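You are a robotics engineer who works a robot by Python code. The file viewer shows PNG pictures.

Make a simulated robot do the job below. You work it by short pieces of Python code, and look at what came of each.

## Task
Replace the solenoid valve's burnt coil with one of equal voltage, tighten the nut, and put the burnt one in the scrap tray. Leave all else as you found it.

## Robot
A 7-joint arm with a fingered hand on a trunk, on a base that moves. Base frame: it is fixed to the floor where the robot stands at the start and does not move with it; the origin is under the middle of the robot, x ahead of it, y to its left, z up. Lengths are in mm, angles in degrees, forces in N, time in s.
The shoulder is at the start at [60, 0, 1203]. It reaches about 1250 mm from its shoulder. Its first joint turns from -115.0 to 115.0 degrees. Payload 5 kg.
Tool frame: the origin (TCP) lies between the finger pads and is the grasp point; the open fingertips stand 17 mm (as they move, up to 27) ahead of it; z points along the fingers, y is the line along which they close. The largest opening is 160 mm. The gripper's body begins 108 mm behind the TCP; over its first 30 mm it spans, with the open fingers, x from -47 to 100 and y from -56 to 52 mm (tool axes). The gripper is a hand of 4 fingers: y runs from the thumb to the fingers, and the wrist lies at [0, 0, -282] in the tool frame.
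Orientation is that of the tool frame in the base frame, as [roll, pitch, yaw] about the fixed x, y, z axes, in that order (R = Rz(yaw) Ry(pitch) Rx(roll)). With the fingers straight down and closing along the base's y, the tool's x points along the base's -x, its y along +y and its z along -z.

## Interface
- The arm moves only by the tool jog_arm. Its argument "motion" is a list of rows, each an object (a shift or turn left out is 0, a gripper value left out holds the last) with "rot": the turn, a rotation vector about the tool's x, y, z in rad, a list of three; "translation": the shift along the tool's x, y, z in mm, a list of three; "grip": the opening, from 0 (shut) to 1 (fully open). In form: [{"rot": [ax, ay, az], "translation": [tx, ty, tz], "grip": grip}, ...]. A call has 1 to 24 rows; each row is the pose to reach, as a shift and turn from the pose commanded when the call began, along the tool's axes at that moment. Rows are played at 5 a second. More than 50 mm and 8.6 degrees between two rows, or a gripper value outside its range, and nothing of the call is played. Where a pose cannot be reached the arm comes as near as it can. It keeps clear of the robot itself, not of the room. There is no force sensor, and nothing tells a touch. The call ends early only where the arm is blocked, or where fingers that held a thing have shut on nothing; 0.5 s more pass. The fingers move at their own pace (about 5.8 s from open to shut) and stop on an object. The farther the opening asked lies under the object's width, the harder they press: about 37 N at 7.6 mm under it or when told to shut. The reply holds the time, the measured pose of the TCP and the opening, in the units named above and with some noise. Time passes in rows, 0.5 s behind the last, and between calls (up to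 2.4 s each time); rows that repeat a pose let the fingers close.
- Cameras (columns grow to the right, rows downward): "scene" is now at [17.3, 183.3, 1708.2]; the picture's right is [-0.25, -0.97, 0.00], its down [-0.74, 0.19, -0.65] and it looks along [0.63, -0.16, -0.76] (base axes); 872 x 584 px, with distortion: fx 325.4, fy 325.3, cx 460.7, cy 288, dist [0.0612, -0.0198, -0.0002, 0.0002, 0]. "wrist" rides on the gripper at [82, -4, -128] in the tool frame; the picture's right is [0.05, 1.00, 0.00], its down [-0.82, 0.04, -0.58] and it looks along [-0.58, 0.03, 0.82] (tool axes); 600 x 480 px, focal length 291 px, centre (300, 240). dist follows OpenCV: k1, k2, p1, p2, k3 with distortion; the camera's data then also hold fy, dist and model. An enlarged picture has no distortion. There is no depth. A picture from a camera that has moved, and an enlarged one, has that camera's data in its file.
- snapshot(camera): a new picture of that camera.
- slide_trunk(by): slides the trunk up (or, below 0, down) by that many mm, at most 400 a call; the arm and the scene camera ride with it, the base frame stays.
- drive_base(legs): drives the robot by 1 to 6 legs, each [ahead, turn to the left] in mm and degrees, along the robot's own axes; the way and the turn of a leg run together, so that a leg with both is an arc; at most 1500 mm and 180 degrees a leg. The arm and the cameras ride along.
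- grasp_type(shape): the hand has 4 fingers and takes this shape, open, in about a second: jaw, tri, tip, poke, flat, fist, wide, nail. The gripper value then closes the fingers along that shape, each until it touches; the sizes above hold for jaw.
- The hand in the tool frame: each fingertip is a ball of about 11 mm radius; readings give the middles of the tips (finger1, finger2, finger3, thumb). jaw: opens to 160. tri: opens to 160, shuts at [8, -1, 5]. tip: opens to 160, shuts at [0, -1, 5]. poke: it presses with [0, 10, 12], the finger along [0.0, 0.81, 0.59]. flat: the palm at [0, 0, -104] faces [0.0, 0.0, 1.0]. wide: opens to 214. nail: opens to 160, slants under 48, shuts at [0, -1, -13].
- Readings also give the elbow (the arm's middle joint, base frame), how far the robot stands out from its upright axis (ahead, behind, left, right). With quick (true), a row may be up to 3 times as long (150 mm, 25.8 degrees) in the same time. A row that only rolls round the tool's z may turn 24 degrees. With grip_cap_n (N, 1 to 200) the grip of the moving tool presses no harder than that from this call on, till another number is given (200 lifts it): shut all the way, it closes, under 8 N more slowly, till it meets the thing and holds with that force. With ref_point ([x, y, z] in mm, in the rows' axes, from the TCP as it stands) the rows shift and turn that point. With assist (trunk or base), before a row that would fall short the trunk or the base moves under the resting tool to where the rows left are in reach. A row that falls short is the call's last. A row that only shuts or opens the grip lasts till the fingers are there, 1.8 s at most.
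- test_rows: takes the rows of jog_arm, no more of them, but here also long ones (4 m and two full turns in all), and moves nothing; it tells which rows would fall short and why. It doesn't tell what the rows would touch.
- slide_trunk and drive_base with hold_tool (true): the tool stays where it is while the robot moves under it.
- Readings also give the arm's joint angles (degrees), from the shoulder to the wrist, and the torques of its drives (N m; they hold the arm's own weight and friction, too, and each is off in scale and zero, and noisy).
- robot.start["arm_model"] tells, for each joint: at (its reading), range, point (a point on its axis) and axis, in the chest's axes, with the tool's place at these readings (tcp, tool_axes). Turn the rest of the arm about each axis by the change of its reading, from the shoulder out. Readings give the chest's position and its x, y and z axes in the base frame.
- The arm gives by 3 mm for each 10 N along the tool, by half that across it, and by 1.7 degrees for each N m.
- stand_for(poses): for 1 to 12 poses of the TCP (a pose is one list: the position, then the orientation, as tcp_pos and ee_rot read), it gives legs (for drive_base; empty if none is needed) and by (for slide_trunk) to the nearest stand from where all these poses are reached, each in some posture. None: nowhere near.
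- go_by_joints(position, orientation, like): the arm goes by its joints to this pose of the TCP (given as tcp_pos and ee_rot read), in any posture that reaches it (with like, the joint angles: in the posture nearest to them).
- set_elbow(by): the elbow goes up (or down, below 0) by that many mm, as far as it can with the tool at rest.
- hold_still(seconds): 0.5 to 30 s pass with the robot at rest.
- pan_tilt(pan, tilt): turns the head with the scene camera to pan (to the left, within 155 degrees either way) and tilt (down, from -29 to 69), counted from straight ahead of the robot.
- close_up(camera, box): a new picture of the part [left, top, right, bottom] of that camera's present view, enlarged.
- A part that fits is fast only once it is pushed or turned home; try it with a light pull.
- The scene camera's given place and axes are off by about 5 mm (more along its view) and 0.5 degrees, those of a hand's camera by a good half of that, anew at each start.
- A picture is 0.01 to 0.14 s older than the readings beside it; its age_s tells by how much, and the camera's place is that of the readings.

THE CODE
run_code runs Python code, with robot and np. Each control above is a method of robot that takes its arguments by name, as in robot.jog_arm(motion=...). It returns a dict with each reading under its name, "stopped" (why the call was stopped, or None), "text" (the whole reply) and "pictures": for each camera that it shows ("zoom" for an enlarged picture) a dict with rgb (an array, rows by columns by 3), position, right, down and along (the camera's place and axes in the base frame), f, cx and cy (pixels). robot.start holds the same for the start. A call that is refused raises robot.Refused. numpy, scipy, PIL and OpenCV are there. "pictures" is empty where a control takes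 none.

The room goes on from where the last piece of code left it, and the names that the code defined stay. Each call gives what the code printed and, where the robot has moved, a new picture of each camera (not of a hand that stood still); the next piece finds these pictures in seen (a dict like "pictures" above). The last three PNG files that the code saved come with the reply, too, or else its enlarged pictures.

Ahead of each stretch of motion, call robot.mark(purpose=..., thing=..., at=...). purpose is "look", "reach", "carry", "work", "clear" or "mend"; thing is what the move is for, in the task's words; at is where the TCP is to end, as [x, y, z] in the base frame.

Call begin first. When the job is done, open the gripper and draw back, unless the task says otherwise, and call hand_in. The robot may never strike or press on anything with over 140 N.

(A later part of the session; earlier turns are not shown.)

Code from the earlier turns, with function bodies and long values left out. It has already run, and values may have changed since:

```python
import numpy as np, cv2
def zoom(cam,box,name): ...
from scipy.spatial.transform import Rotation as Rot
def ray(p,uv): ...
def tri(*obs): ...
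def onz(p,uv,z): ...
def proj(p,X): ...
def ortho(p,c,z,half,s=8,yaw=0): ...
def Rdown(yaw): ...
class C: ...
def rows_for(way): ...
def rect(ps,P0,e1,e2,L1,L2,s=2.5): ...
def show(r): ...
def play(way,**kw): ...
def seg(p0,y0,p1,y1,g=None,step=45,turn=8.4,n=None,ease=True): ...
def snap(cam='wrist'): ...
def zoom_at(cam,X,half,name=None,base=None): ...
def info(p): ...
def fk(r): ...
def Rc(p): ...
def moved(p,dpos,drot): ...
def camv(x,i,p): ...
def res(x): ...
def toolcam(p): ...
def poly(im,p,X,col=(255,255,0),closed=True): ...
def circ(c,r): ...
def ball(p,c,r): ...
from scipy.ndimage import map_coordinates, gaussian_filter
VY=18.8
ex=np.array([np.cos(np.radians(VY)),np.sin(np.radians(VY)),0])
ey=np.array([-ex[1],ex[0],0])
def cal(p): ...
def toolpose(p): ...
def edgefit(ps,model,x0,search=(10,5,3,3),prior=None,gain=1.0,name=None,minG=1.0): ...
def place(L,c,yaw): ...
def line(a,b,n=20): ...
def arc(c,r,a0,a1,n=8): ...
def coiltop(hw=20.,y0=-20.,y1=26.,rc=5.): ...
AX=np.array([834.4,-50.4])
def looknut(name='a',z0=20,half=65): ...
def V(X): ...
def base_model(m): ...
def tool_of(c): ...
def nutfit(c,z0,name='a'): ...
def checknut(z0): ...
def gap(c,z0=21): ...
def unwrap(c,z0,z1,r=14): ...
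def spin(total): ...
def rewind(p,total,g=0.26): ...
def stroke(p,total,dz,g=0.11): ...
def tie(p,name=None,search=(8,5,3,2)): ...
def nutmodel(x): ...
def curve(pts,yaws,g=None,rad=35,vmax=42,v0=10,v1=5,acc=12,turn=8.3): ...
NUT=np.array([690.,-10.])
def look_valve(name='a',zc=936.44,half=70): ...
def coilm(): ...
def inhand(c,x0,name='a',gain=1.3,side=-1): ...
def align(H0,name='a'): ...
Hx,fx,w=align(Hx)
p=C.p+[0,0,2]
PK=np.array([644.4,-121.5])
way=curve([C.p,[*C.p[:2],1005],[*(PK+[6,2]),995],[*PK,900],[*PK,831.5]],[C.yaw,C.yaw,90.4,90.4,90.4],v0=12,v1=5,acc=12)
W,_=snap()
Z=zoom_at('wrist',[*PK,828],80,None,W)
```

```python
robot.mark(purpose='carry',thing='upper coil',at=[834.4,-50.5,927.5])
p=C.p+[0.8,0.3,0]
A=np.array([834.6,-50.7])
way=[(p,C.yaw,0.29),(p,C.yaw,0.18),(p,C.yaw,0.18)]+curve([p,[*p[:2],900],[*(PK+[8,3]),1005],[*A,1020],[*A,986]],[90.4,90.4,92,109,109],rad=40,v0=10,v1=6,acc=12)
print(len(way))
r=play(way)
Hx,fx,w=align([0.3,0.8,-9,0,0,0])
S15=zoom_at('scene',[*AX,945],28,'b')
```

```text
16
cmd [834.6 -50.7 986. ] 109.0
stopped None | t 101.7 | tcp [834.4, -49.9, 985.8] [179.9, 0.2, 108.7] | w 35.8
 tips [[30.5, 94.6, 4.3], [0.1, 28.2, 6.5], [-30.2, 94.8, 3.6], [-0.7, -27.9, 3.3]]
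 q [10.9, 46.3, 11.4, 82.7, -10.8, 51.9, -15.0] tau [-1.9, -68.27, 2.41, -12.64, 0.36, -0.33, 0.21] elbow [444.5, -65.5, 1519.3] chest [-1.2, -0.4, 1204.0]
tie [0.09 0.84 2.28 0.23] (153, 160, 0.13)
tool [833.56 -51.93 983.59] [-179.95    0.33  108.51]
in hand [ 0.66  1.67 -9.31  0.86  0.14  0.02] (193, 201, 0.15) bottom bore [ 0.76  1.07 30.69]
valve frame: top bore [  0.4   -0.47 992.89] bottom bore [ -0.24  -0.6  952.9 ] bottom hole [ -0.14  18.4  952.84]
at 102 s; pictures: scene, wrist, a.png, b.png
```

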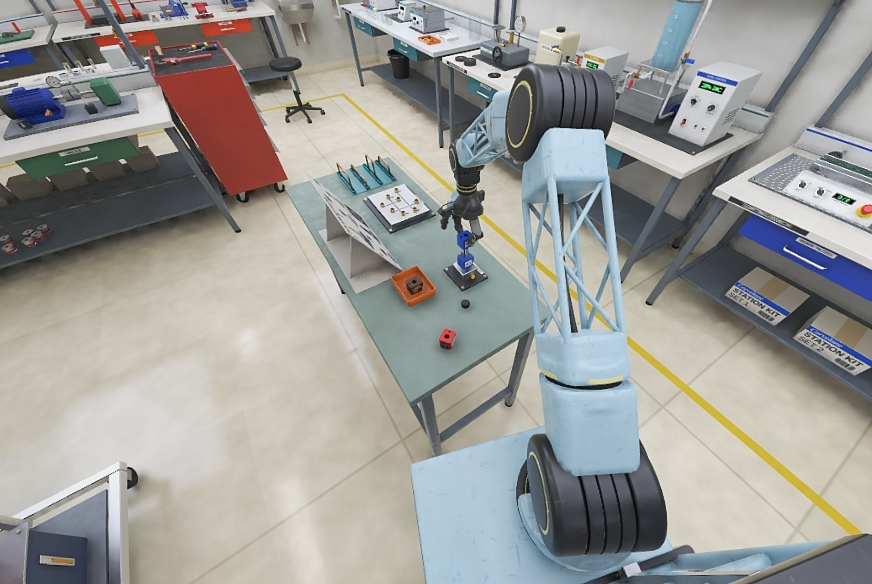

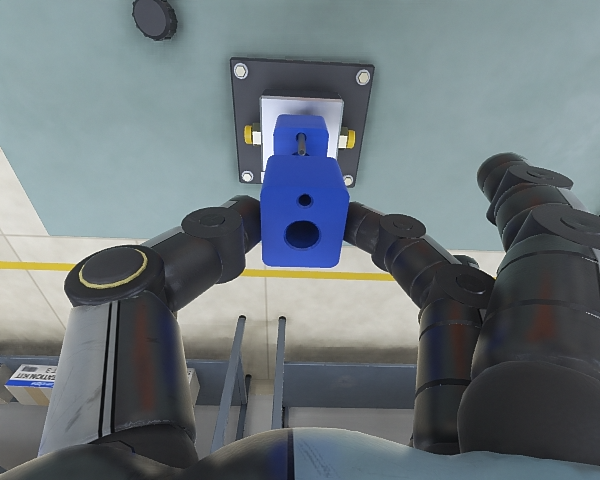

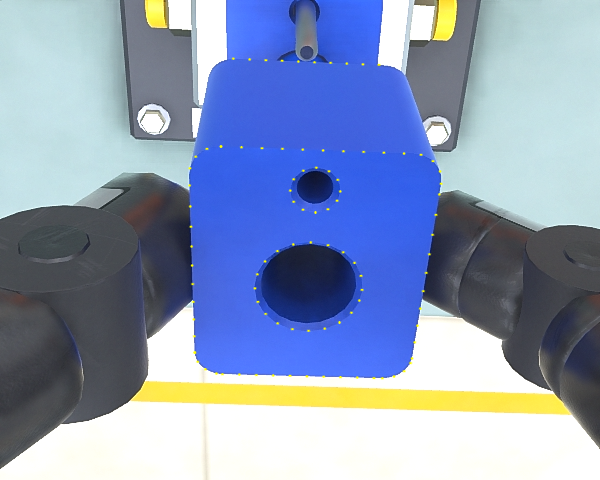

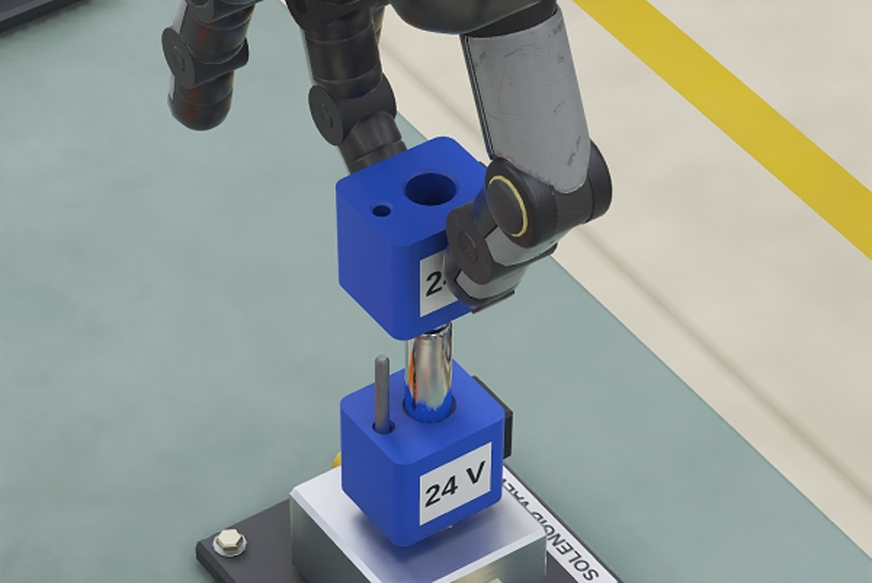

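```python
Wn=zoom_at('wrist',[*NUT,812],30,None)
print('nut',edgefit([fx(Wn)],lambda y:[circ([y[0],y[1],818.7],12)],[690,-10.3],search=(8,4,3),minG=.3))
p=C.p+0.45*ex+0.35*ey
way=[(p-[0,0,d],C.yaw,None) for d in (5,11,17,22,26,29,32,37,44,51,56,59.5,61.5)]
r=play(way)
Hx,fx,w=align(Hx)
S18=zoom_at('scene',[*AX,915],28,'b')
```

```text
nut (array([690.62,  -9.9 ]), (60, 62, 0.4))
cmd [834.91 -50.22 924.5 ] 109.0
stopped None | t 104.5 | tcp [835.6, -49.4, 928.2] [179.8, 0.2, 108.7] | w 35.8
 tips [[30.5, 94.6, 4.3], [0.1, 28.2, 6.5], [-30.2, 94.8, 3.6], [-0.7, -27.9, 3.3]]
 q [10.4, 50.3, 10.6, 83.2, -11.3, 47.3, -14.6] tau [-0.99, -60.04, 3.55, -9.53, 0.52, -1.14, 0.21] elbow [463.6, -65.6, 1489.9] chest [-0.8, 0.4, 1202.7]
tie [-0.14  0.01 -0.3   0.25] (140, 153, 0.22)
tool [833.15 -51.24 926.99] [179.8    0.26 108.54]
in hand [ 0.58  1.44 -9.59  0.41  0.32  0.06] (189, 198, 0.18) bottom bore [ 0.81  1.15 30.41]
valve frame: top bore [ -0.04   0.23 936.58] bottom bore [ -0.19   0.27 896.58] bottom hole [ -0.08  19.27 896.6 ]
at 105 s; pictures: scene, wrist, a.png, b.png
```

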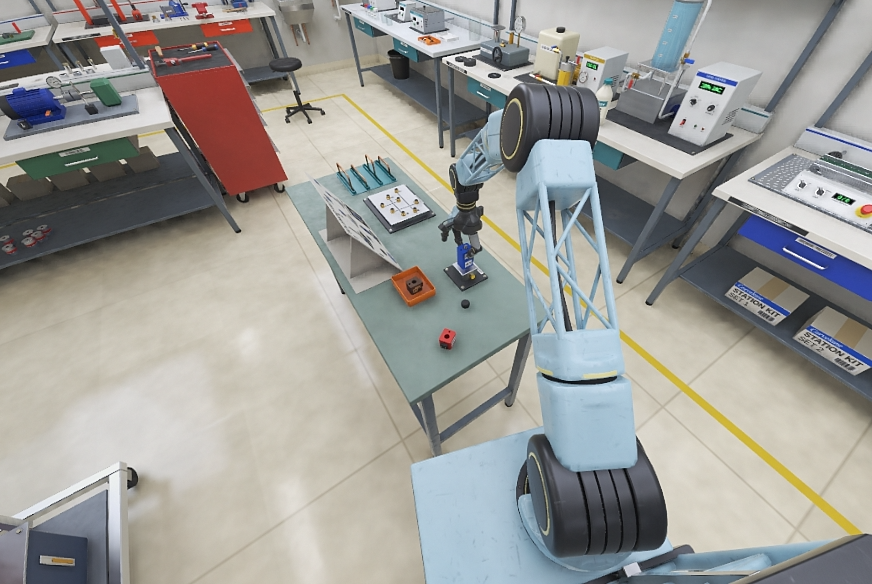

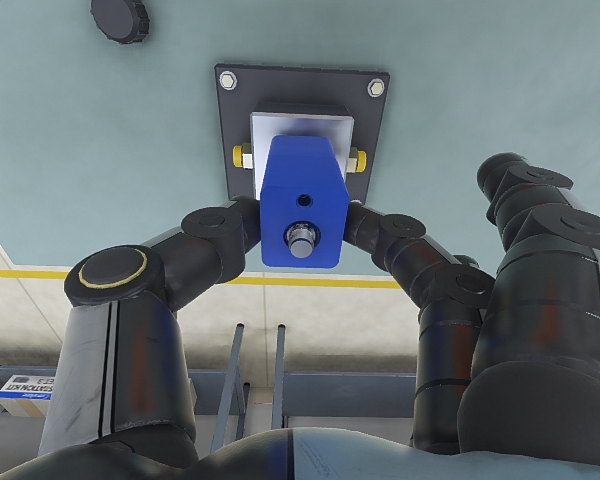

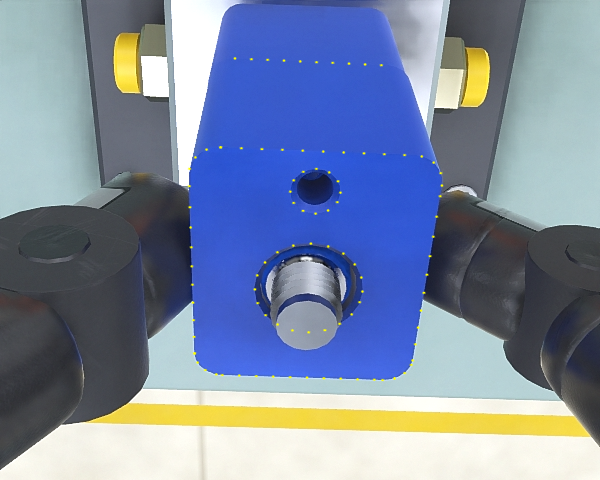

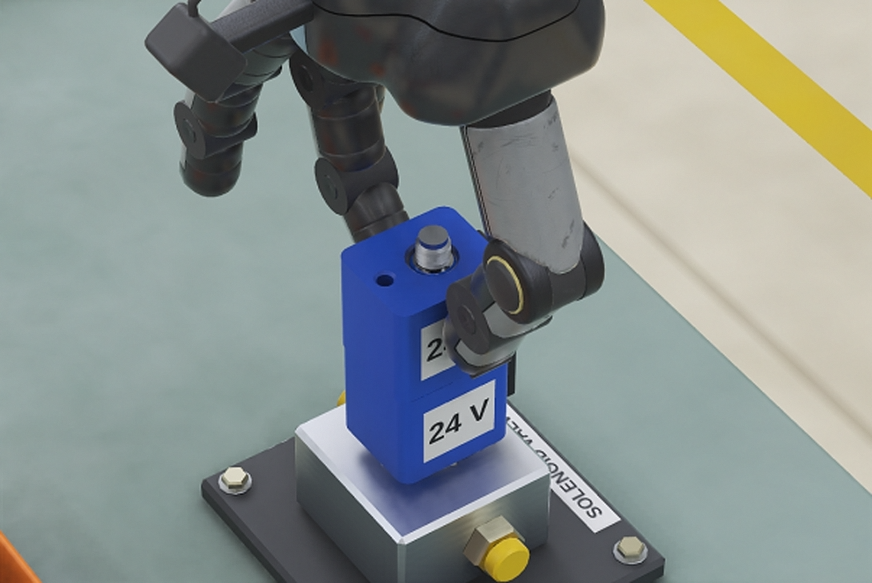

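```python
robot.mark(purpose='clear',thing='upper coil',at=[834.9,-50.2,927])
p=C.p+[0,0,2.5]
r=play([(p,C.yaw,0.3),(p,C.yaw,0.34)])
NP=np.array([690.6,-10.0])
robot.mark(purpose='reach',thing='nut',at=[690.6,-10,818.8])
way=curve([C.p,[*C.p[:2],1000],[*(NP+[4,-1]),985],[*NP,900],[*NP,818.8]],[C.yaw,C.yaw,170,180,180],v0=12,v1=4,acc=12)
way=[(p,y,0.34 if i<3 else 0.27) for i,(p,y,g) in enumerate(way)]
r=play(way)
W,_=snap(); Z=zoom_at('wrist',[*NP,812],55,None,W); print(toolpose(W)[0])
def nuthand(Z,x0=(0,0,-1.5,0,0)):
    best=None
    for d in ((0,0),(1,0),(-1,0),(0,1),(0,-1),(1,1),(-1,1)):
        x,q=edgefit([toolcam(Z)],nutmodel,np.array(x0,float)+[*d,0,0,0],search=(6,4,3,2),minG=.3,prior=[3,3,3,5,5])
        if best is None or q[0]>best[1][0]: best=(x,q)
    x,q=edgefit([toolcam(Z)],nutmodel,best[0],search=(3,2),minG=.3,prior=[3,3,3,5,5],name='a',gain=1.6)
    b=x[:3]+Rot.from_euler('xy',x[3:5],degrees=True).apply([0,0,20])
    print('nut in hand',x,q,'bottom',b); return x,b
Nx,Nb=nuthand(Z)
```

```text
cmd [834.91 -50.22 927.  ] 109.0
stopped None | t 106.2 | tcp [834.9, -50.7, 928.1] [-179.8, 0.0, 109.2] | w 55.6
 tips [[29.9, 123.1, -13.9], [-0.3, 38.6, 6.0], [-30.4, 123.0, -13.2], [-0.8, -40.7, 4.2]]
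 q [10.5, 50.4, 10.8, 83.0, -11.3, 47.7, -15.1] tau [-0.41, -67.17, 3.09, -10.65, 0.29, -0.05, 0.1] elbow [464.0, -67.1, 1486.4] chest [-0.8, -0.9, 1202.9]
cmd [690.6 -10.  818.8] 180.0
stopped None | t 109.9 | tcp [690.1, -8.7, 818.7] [-180.0, 0.1, 179.7] | w 43.0
 tips [[30.8, 123.8, -14.8], [0.1, 31.9, 6.4], [-29.9, 124.6, -14.8], [0.5, -33.2, 3.4]]
 q [16.4, 50.4, 20.0, 107.4, -34.1, 28.3, -62.2] tau [-1.47, -59.05, 5.14, -6.54, 0.24, 0.01, 0.15] elbow [459.8, -103.8, 1491.0] chest [-1.0, -0.8, 1203.4]
[689.78 -10.13 818.24]
nut in hand [-0.31 -0.07 -2.96 -0.44 -2.84] (91, 116, 0.47) bottom [-1.3   0.08 17.01]
at 110 s; pictures: scene, wrist, a.png
```

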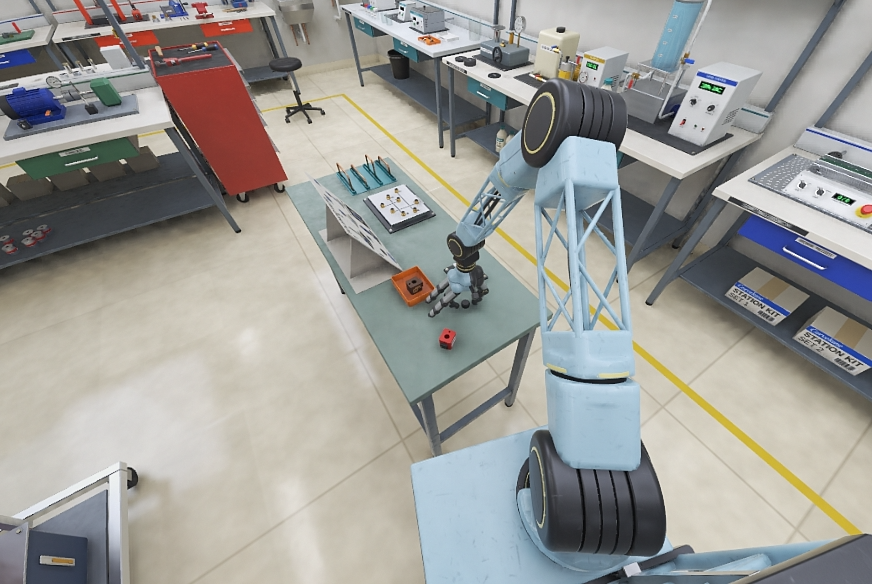

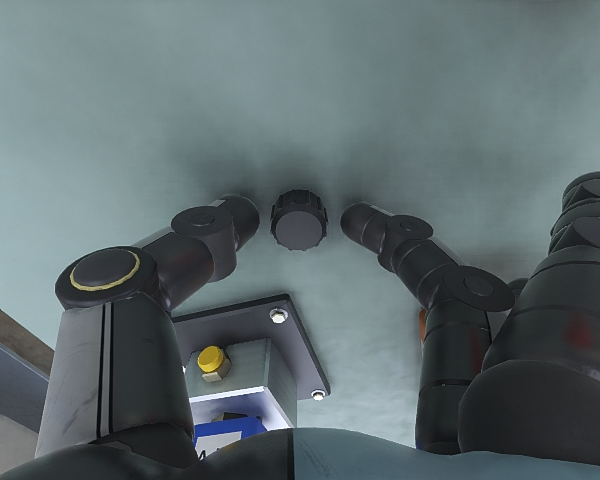

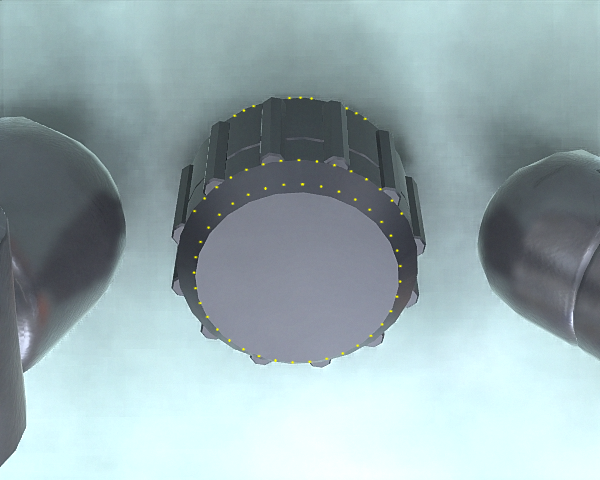

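```python
def nutshape(g):
    r2,d2,r3=g
    return [arc([0,0,0],12,-135,135,60)]+[arc([0,0,d2],r2,a-7,a+7,6) for a in range(0,360,30)]+[arc([0,0,20],r3,a-6,a+6,8) for a in (-32,0,32)]
x,q=edgefit([toolcam(Z)],lambda x:[x[:3]+l for l in nutshape(x[3:])],[-1.5,0,-1.5,14,2,14],search=(6,4,3,2),minG=.3,prior=[3,3,2,.3,1,.3],name='a',gain=1.6); print(x,q)
NG=x[3:]
Snut=zoom_at('scene',[*NP,815],22,'b')
```

```text
[-2.18  0.02 -1.02 14.5   3.04 14.24] (157, 161, 0.19)
at 110 s; pictures: a.png, b.png
```

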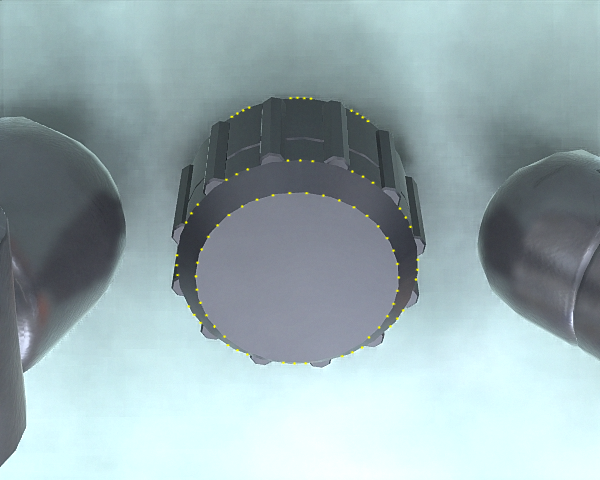

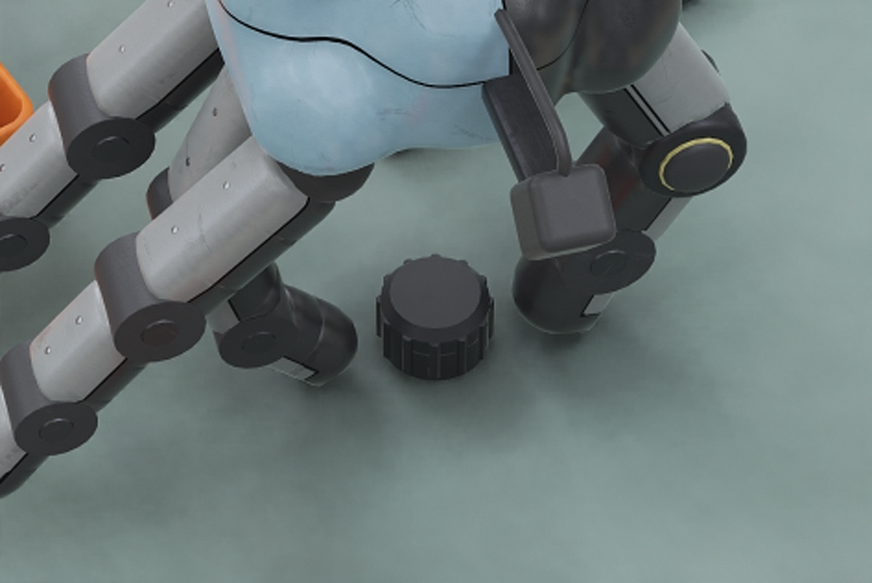

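```python
def nutmodel(x):
    Rn=Rot.from_euler('xy',x[3:5],degrees=True)
    return [x[:3]+Rn.apply(l) for l in nutshape(NG)]
robot.mark(purpose='carry',thing='nut',at=[834.4,-50.6,960])
p=C.p+[1.8,0,-0.5]
r=play([(p,C.yaw,0.23),(p,C.yaw,0.11),(p,C.yaw,0.11)])
A=np.array([834.5,-50.7])
way=curve([p,[*p[:2],890],[*(NP+[12,-3]),995],[*A,1005],[*A,972]],[180,180,205,273.8,273.8],rad=35,v0=8,v1=5,acc=12)
print(len(way))
r=play(way)
def nutalign(x0):
    W,_=snap(); Wb=zoom_at('wrist',[*AX,850],105,None,W); tp0,_=toolpose(W); Wa=zoom_at('wrist',tp0+[0,0,-6],55,None,W)
    fx=tie(Wb); tp,Rt=tool_of(fx(Wa)); print('tool',tp,Rt.as_euler('xyz',degrees=True))
    x,b=nuthand(Wa,x0)
    print('nut top',tp+Rt.apply(x[:3]),'bottom',tp+Rt.apply(b))
    Wc=zoom_at('wrist',[*AX,940],65,None,W)
    print('coil',edgefit([fx(Wc)],lambda x:place(coiltop(),[x[0],x[1],936.55],x[2]),[*AX,VY],search=(8,4,3),name='b',gain=1.3))
    return x,fx(Wc)
Nx,cc=nutalign([0,0.5,-2,0,0])
S19=zoom_at('scene',[*AX,945],25,'c')
```

```text
cmd [692.4 -10.  818.3] 180.0
stopped None | t 111.3 | tcp [692.8, -9.5, 818.9] [-180.0, 0.1, 179.7] | w 27.5
 tips [[30.1, 107.3, -1.5], [-0.1, 22.0, 5.4], [-30.3, 110.7, -3.8], [-0.1, -23.8, 3.6]]
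 q [16.4, 50.6, 20.0, 107.1, -34.1, 28.4, -62.3] tau [-0.51, -60.16, 5.68, -6.97, 0.24, -0.09, 0.21] elbow [461.8, -104.4, 1486.8] chest [-0.9, -0.9, 1203.3]
17
cmd [834.5 -50.7 972. ] 273.8
stopped None | t 115.2 | tcp [835.9, -50.8, 972.1] [-179.8, -0.1, -85.9] | w 27.5
 tips [[29.8, 94.1, 4.5], [-0.1, 22.0, 5.4], [-29.9, 100.2, 3.5], [-0.1, -23.8, 3.6]]
 q [32.1, 56.9, 48.3, 82.7, -45.7, 60.9, -158.3] tau [-1.15, -65.21, 12.19, -9.0, 0.13, -0.06, 0.32] elbow [443.6, -204.1, 1451.3] chest [-0.9, -0.9, 1202.9]
tie [ 0.31 -0.39  1.51  0.19] (152, 165, 0.16)
tool [834.33 -50.75 971.07] [-179.74   -0.    -86.17]
nut in hand [ 0.6   0.72 -3.67  0.22  0.02] (148, 160, 0.2) bottom [ 0.61  0.65 16.33]
nut top [833.63 -51.4  974.74] bottom [833.8  -51.39 954.74]
coil (array([834.19, -50.59,  18.67]), (57, 83, 0.32))
at 115 s; pictures: scene, wrist, a.png, b.png, c.png
```

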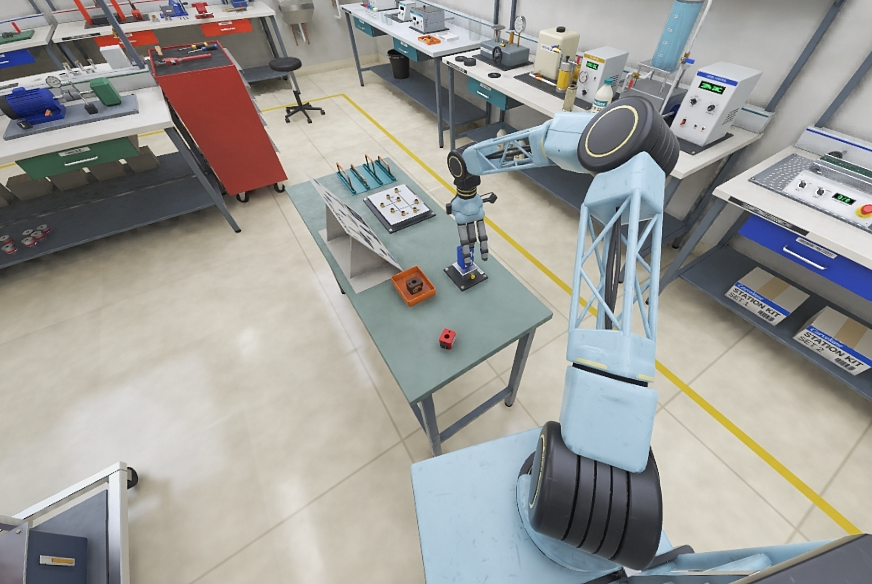

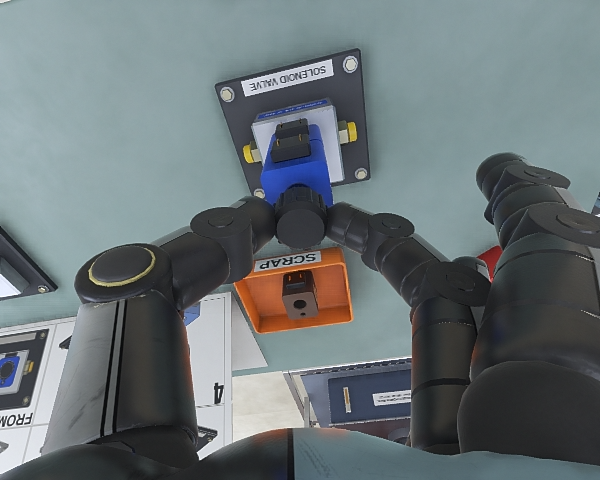

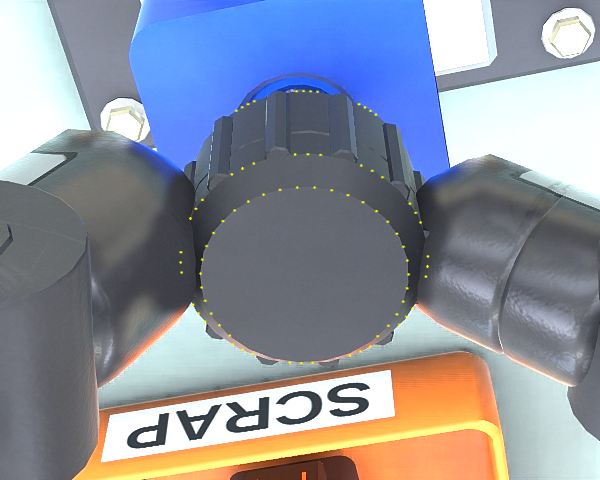

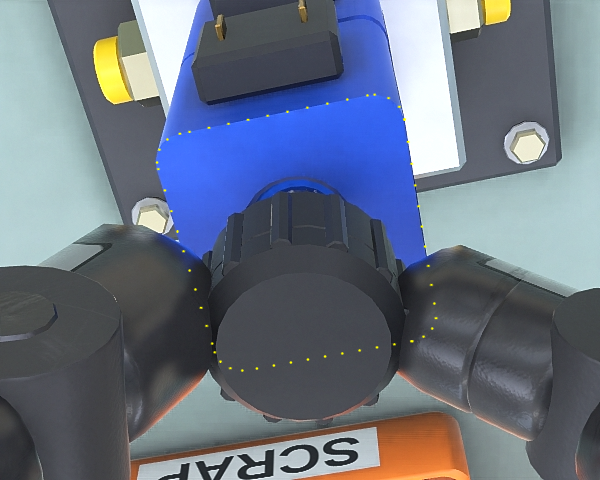

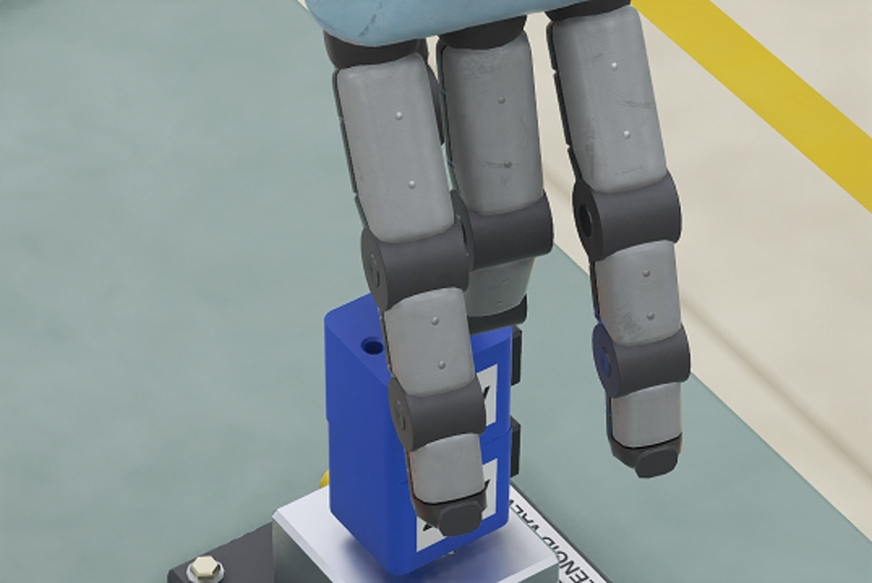

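```python
p=C.p+[0.5,0.5,0]
r=play([(p-[0,0,d],C.yaw,None) for d in (3,6.5,9.5,12,14,15.3)])
Nx,cc=nutalign(Nx)
```

```text
cmd [835.  -50.2 956.7] 273.8
stopped None | t 116.6 | tcp [835.8, -50.5, 959.0] [-179.7, -0.1, -86.0] | w 27.7
 tips [[29.8, 94.1, 4.5], [0.1, 21.1, 5.0], [-29.9, 100.2, 3.5], [-0.1, -23.8, 3.6]]
 q [31.7, 57.7, 47.6, 82.9, -46.3, 59.9, -157.8] tau [-0.3, -58.29, 9.97, -5.79, 0.43, 0.85, 0.14] elbow [447.5, -201.1, 1443.7] chest [-0.8, -0.9, 1203.0]
tie [-0.26  0.8   0.4   0.18] (147, 164, 0.16)
tool [834.61 -49.87 957.53] [-179.72   -0.11  -86.25]
nut in hand [ 0.54  0.43 -3.82 -0.32  0.05] (153, 160, 0.19) bottom [ 0.55  0.54 16.18]
nut top [834.2  -50.43 961.34] bottom [834.19 -50.48 941.34]
coil (array([834.33, -50.49,  18.53]), (73, 93, 0.32))
at 117 s; pictures: scene, wrist, a.png, b.png
```

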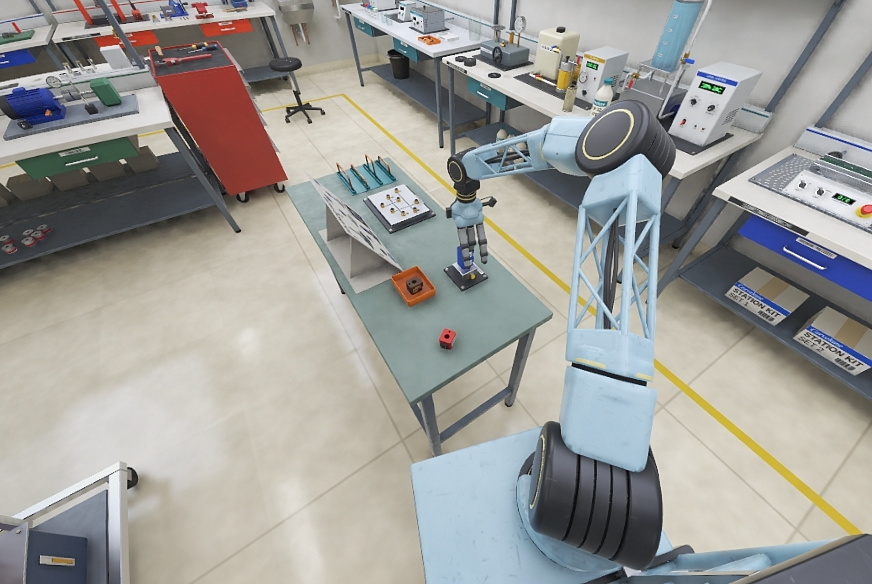

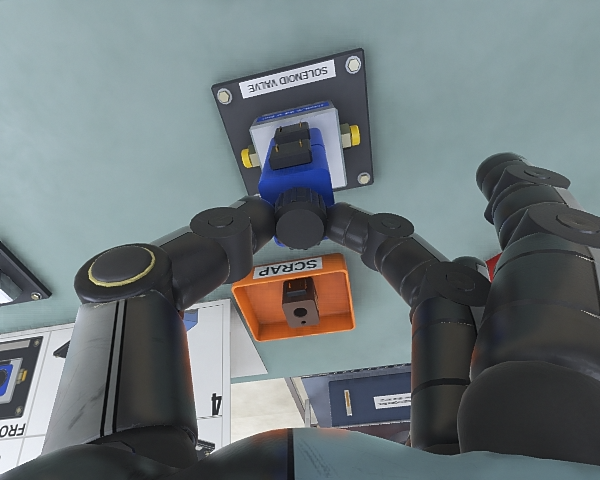

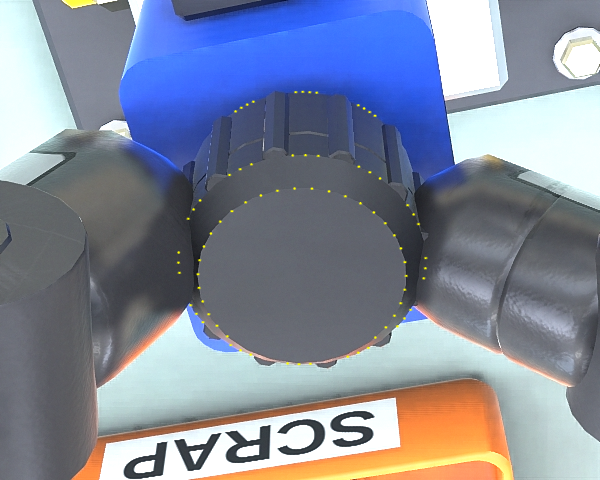

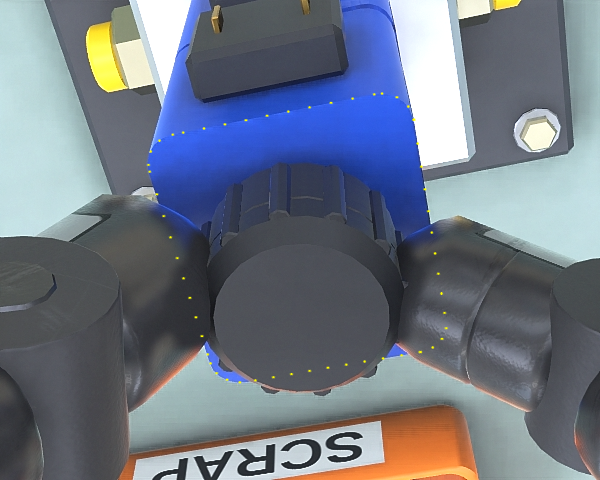

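```python
p=np.array([834.5,-50.8,955.8])
robot.mark(purpose='work',thing='nut',at=[float(v) for v in p])
gap(cc,25)
r=play([(p,C.yaw+a,None) for a in spin(-360)])
Nx,cc=nutalign(Nx); gap(cc,23.5)
```

```text
gap fit [834.29 -50.44  18.6   24.93   0.1 ] (164, 183, 0.21)
cmd [834.5 -50.8 955.8] -86.2
stopped None | t 120.8 | tcp [835.9, -50.1, 958.4] [-180.0, 0.2, -86.8] | w 28.2
 tips [[29.8, 94.1, 4.5], [0.1, 21.1, 5.0], [-29.9, 100.2, 3.5], [0.3, -22.8, 2.7]]
 q [-16.7, 52.5, -33.2, 82.7, 32.4, 54.5, 151.5] tau [0.39, -61.75, -11.0, -8.25, -0.51, -0.31, 0.05] elbow [468.8, 98.6, 1478.7] chest [0.4, 0.2, 1202.0]
tie [ 0.99  1.04  1.09 -0.45] (157, 167, 0.17)
tool [834.73 -50.13 955.59] [-179.78    0.06  -86.29]
nut in hand [ 0.45  0.68 -4.21 -0.22  0.13] (151, 161, 0.2) bottom [ 0.49  0.76 15.79]
nut top [834.06 -50.63 959.8 ] bottom [834.07 -50.65 939.8 ]
coil (array([834.27, -50.67,  18.58]), (77, 96, 0.3))
gap fit [834.26 -50.61  18.56  23.35   0.2 ] (163, 182, 0.26)
at 121 s; pictures: scene, wrist, a.png, b.png
```

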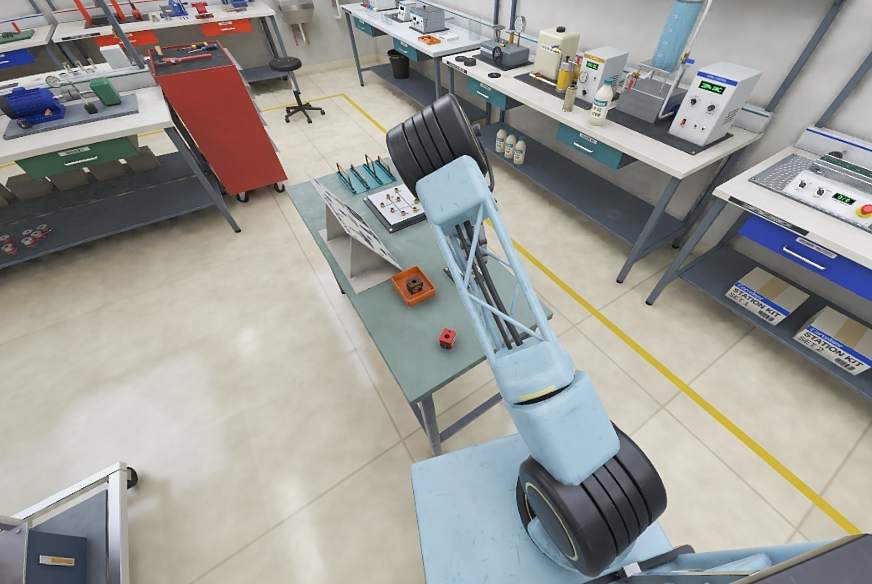

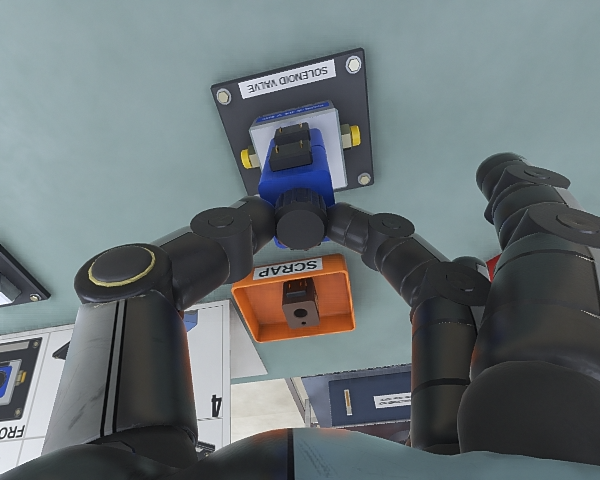

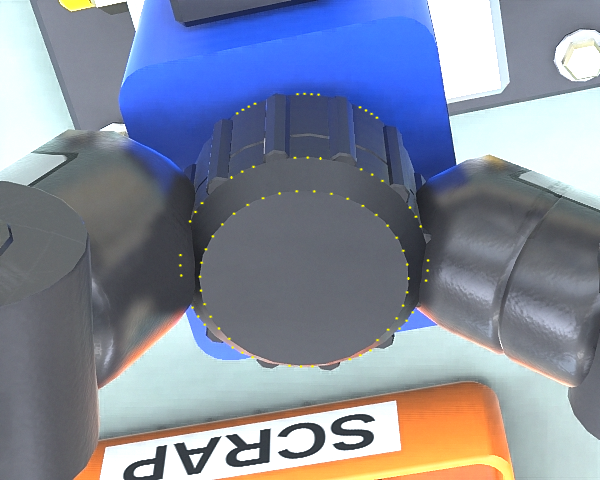

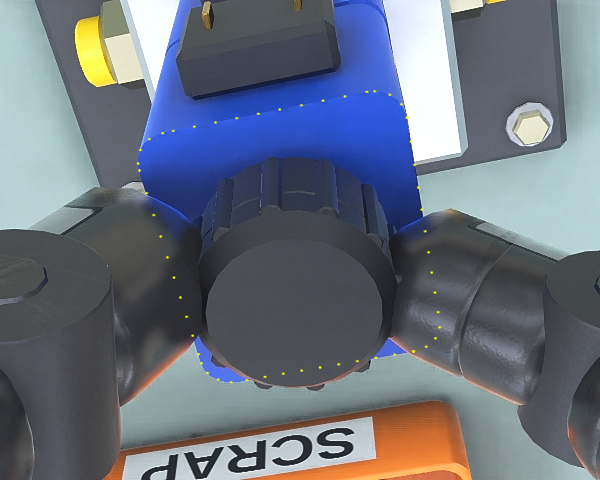

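```python
for z in (959.2,957.7):
    p=np.array([834.4,-50.8,z])
    robot.mark(purpose='work',thing='nut',at=[float(v) for v in p])
    r=rewind(p,360)
    r=stroke(p,-360,-1.3)
    Nx,cc=nutalign([0,0.3,-2.5,0,0]); g=gap(cc,z-937.4)
    if abs(g[3]-(z-937.35))>0.7: break
```

```text
cmd [834.4 -50.8 959.2] 273.8
stopped None | t 126.4 | tcp [835.2, -51.1, 958.5] [-179.8, -0.3, -86.1] | w 42.4
 tips [[29.8, 123.2, -13.0], [0.5, 31.2, 6.0], [-29.9, 125.3, -15.6], [-0.6, -33.7, 4.3]]
 q [31.7, 57.5, 47.4, 83.0, -46.2, 59.8, -157.8] tau [-1.42, -64.21, 12.7, -8.48, 0.31, 0.04, 0.24] elbow [447.3, -203.2, 1447.4] chest [0.4, -0.2, 1202.9]
cmd [834.4 -50.8 957.9] -86.2
stopped None | t 131.7 | tcp [835.9, -50.0, 956.8] [-179.9, 0.2, -86.7] | w 26.8
 tips [[30.4, 94.8, 4.4], [-0.7, 20.8, 4.5], [-29.9, 94.4, 3.8], [-0.2, -24.6, 2.8]]
 q [-16.7, 52.5, -33.3, 82.9, 32.7, 54.3, 151.2] tau [0.08, -69.62, -11.79, -9.84, -0.42, 0.67, 0.15] elbow [468.8, 96.7, 1476.3] chest [0.9, 0.1, 1202.7]
tie [ 0.45  1.2   0.85 -0.87] (153, 168, 0.18)
tool [834.41 -50.04 955.23] [-179.79    0.13  -85.85]
nut in hand [ 0.35  0.51 -3.24 -0.12  0.27] (150, 161, 0.17) bottom [ 0.45  0.55 16.76]
nut top [833.92 -50.44 958.46] bottom [833.95 -50.48 938.46]
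coil (array([834.16, -50.41,  18.54]), (74, 94, 0.3))
gap fit [834.18 -50.35  18.49  21.92   0.26] (168, 184, 0.26)
cmd [834.4 -50.8 957.7] 273.8
stopped None | t 137.1 | tcp [834.6, -50.6, 959.6] [-180.0, -0.1, -86.1] | w 42.2
 tips [[30.3, 124.8, -15.8], [0.7, 31.4, 6.0], [-29.6, 124.5, -15.1], [-0.3, -34.1, 4.3]]
 q [32.0, 58.0, 48.2, 82.8, -46.9, 60.4, -157.6] tau [-1.67, -65.95, 12.59, -8.53, 0.24, -0.04, 0.24] elbow [448.9, -206.5, 1443.4] chest [0.4, -0.1, 1203.2]
cmd [834.4 -50.8 956.4] -86.2
stopped None | t 142.3 | tcp [836.6, -49.0, 956.3] [179.9, 0.2, -86.5] | w 26.4
 tips [[30.1, 100.1, 3.4], [0.2, 21.3, 4.2], [-30.1, 99.6, 3.0], [-0.2, -24.5, 2.9]]
 q [-16.1, 52.4, -32.3, 82.7, 31.8, 54.2, 151.6] tau [-1.26, -65.25, -10.22, -8.97, -0.12, 0.94, 0.11] elbow [470.7, 95.2, 1476.8] chest [0.6, -0.1, 1202.9]
tie [ 0.46 -0.34  1.67 -0.88] (155, 169, 0.17)
tool [834.46 -49.97 954.82] [-179.87    0.21  -85.67]
nut in hand [ 0.2   0.54 -2.06 -0.06  0.48] (153, 161, 0.18) bottom [ 0.36  0.56 17.94]
nut top [833.93 -50.21 956.87] bottom [833.96 -50.31 936.87]
coil (array([834.17, -50.27,  18.59]), (85, 103, 0.18))
gap fit [834.15 -50.21  18.59  20.43   0.21] (159, 180, 0.21)
at 142 s; pictures: scene, wrist, a.png, b.png
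```

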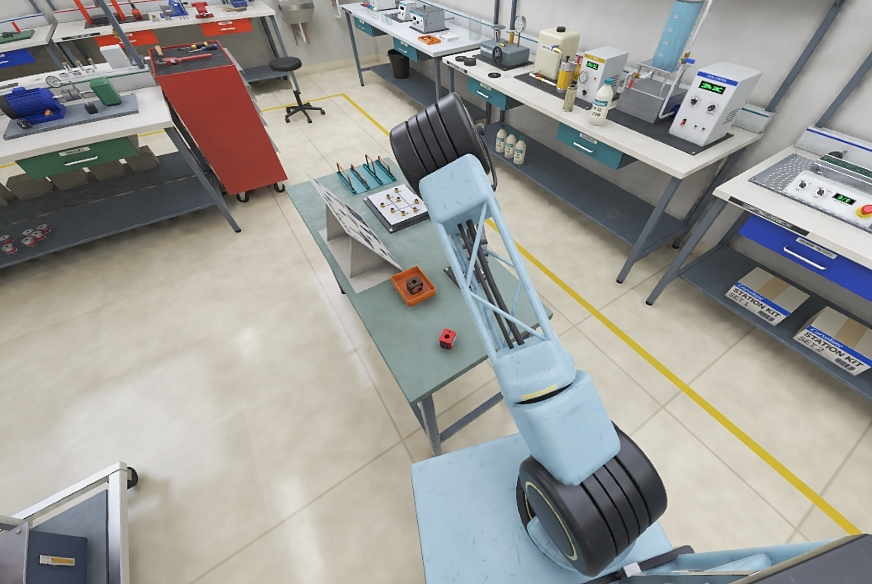

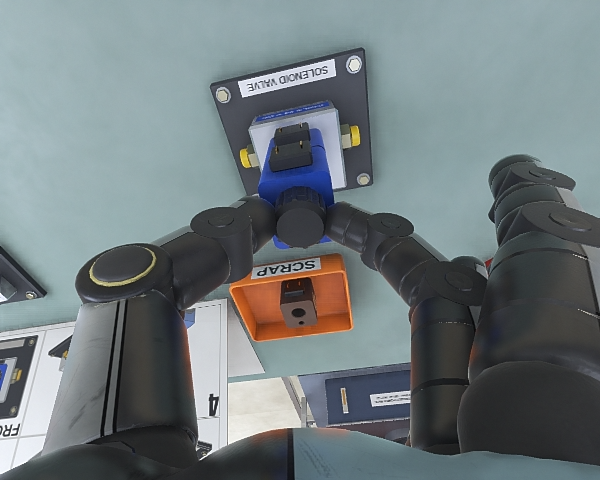

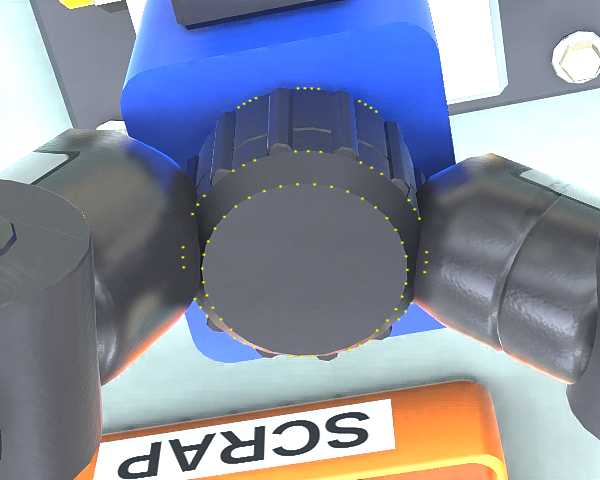

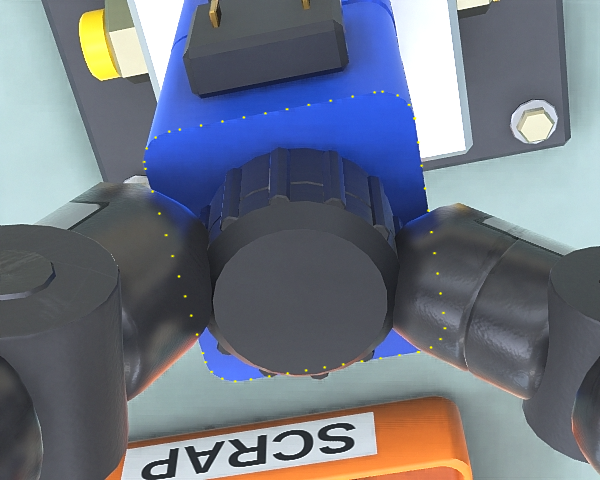

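```python
p=np.array([834.4,-50.8,956.2])
robot.mark(purpose='work',thing='nut',at=[float(v) for v in p])
r=rewind(p,180)
r=play([(p,C.yaw,0.11),(p,C.yaw,0.11)]+[(p,C.yaw-a,0.11) for a in (7,22,42,60,74,84,90,95)])
def ribs():
    W,_=snap(); Wb=zoom_at('wrist',[*AX,850],105,None,W); tp0,_=toolpose(W); Wa=zoom_at('wrist',tp0+[0,0,-10],60,None,W)
    fx=tie(Wb); c=fx(Wa); tp,Rt=tool_of(c)
    x,b=nuthand(Wa,[0,0.3,-2.2,0,0]); top=tp+Rt.apply(x[:3])
    a0=np.degrees(np.arctan2(*(c['position'][:2]-top[:2])[::-1]))
    # rib tips seen against the background on the far side
    A=np.radians(np.arange(a0+180-45,a0+180+45,.25)); vals=0
    for rr in (14.8,15.0,15.2):
        uv=proj(c,np.stack([top[0]+rr*np.cos(A),top[1]+rr*np.sin(A),np.full_like(A,top[2]-3)],-1))-.5
        vals=vals+map_coordinates(c['rgb'].astype(float).sum(2),[uv[:,1],uv[:,0]],order=1)
    ph=np.degrees(np.angle(np.sum(-(vals-vals.mean())*np.exp(12j*A))))/12%30
    print('tool yaw',Rt.as_euler('xyz',degrees=True)[2],'nut top',top,'rib phase',round(ph,1)); gap(c,20.1); return c,ph
cc,ph=ribs()
```

```text
cmd [834.4 -50.8 956.2] 93.8
stopped None | t 146.2 | tcp [834.8, -50.7, 957.1] [-180.0, 0.2, 94.3] | w 40.1
 tips [[30.1, 124.9, -15.2], [0.2, 32.1, 7.4], [-29.8, 125.0, -14.7], [0.7, -32.9, 4.0]]
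 q [9.1, 48.1, 8.6, 82.9, -8.6, 49.6, -1.9] tau [-1.13, -67.6, 1.5, -11.85, 0.41, -0.2, 0.18] elbow [455.9, -54.7, 1508.2] chest [0.2, -0.2, 1203.0]
cmd [834.4 -50.8 956.2] -1.2
stopped None | t 149.2 | tcp [836.6, -49.5, 955.5] [-179.6, 0.0, -1.4] | w 25.9
 tips [[30.1, 93.7, 4.4], [-0.2, 22.1, 5.7], [-30.2, 95.1, 4.8], [-0.4, -23.0, 2.8]]
 q [-4.6, 48.6, -13.3, 82.7, 13.5, 50.2, 78.3] tau [0.71, -69.59, -6.88, -12.12, -0.39, -0.62, 0.14] elbow [461.9, 21.9, 1500.7] chest [1.0, 0.3, 1202.1]
tie [-0.14  0.64  2.66 -0.91] (127, 150, 0.2)
nut in hand [ 0.45  0.85 -2.52 -0.61  0.15] (155, 161, 0.17) bottom [ 0.5   1.07 17.48]
tool yaw -0.38898356193406564 nut top [834.04 -50.46 956.08] rib phase 14.3
gap fit [834.76 -50.68  17.83  21.    -0.2 ] (141, 175, 0.4)
at 149 s; pictures: scene, wrist, a.png
```

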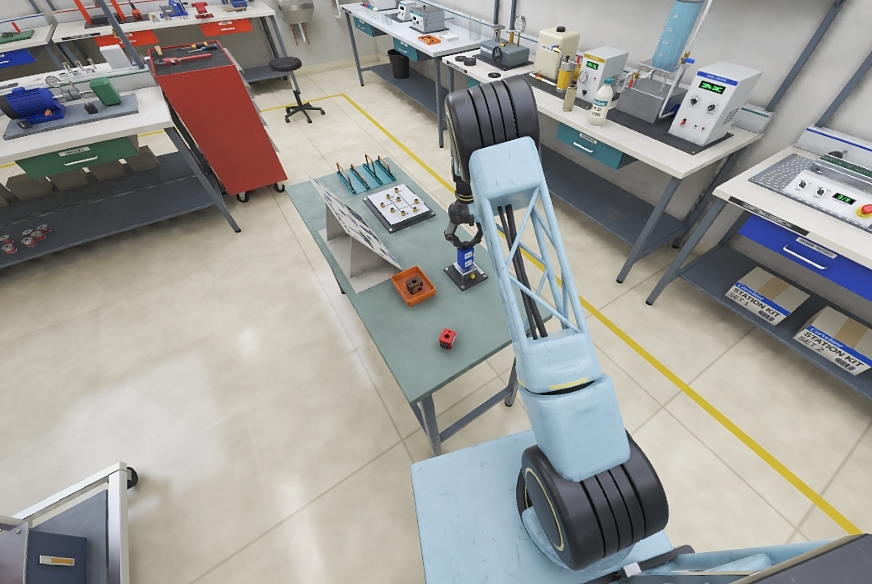

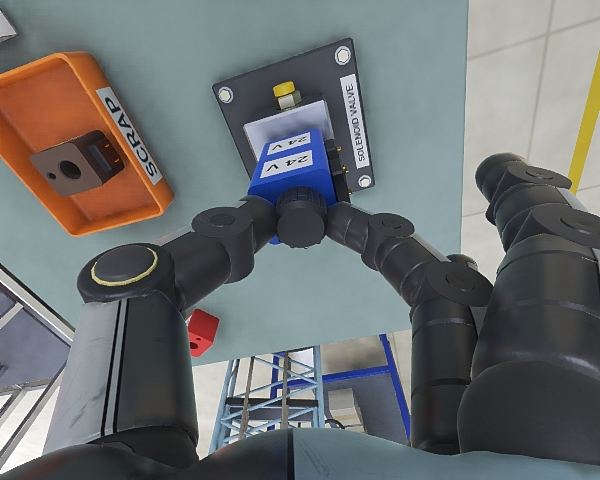

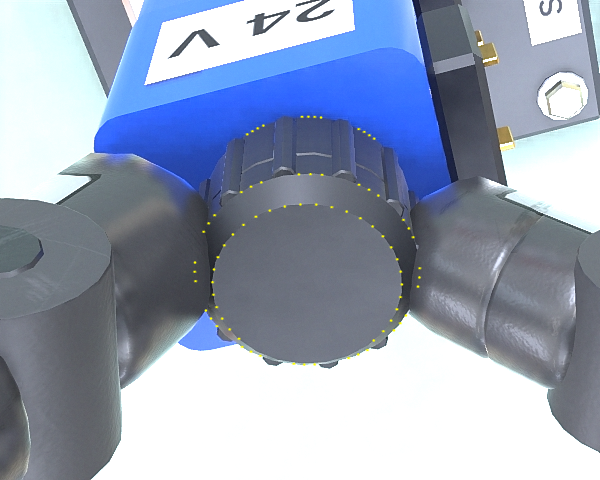

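```python
r=play([(C.p,C.yaw-a,None) for a in (6,12,17,20)])
cc,ph=ribs()
```

```text
cmd [834.4 -50.8 956.2] -21.2
stopped None | t 150.2 | tcp [836.6, -49.4, 955.5] [-179.7, 0.2, -21.1] | w 25.8
 tips [[30.1, 93.7, 4.4], [-0.2, 22.1, 5.7], [-30.2, 95.1, 4.8], [-0.4, -23.0, 2.8]]
 q [-7.5, 49.2, -18.0, 82.8, 18.0, 50.9, 95.0] tau [0.33, -69.77, -8.32, -10.74, -0.38, 0.67, 0.23] elbow [463.1, 40.0, 1496.6] chest [1.4, 0.4, 1202.2]
tie [ 1.52  0.07  1.59 -0.58] (108, 125, 0.17)
nut in hand [ 0.49  0.83 -2.39 -0.54  0.3 ] (155, 158, 0.16) bottom [ 0.59  1.02 17.61]
tool yaw -20.529025779629823 nut top [834.14 -50.32 956.12] rib phase 24.1
gap fit [834.77 -50.61  17.88  20.91  -0.03] (143, 176, 0.4)
at 150 s; pictures: scene, wrist, a.png
```

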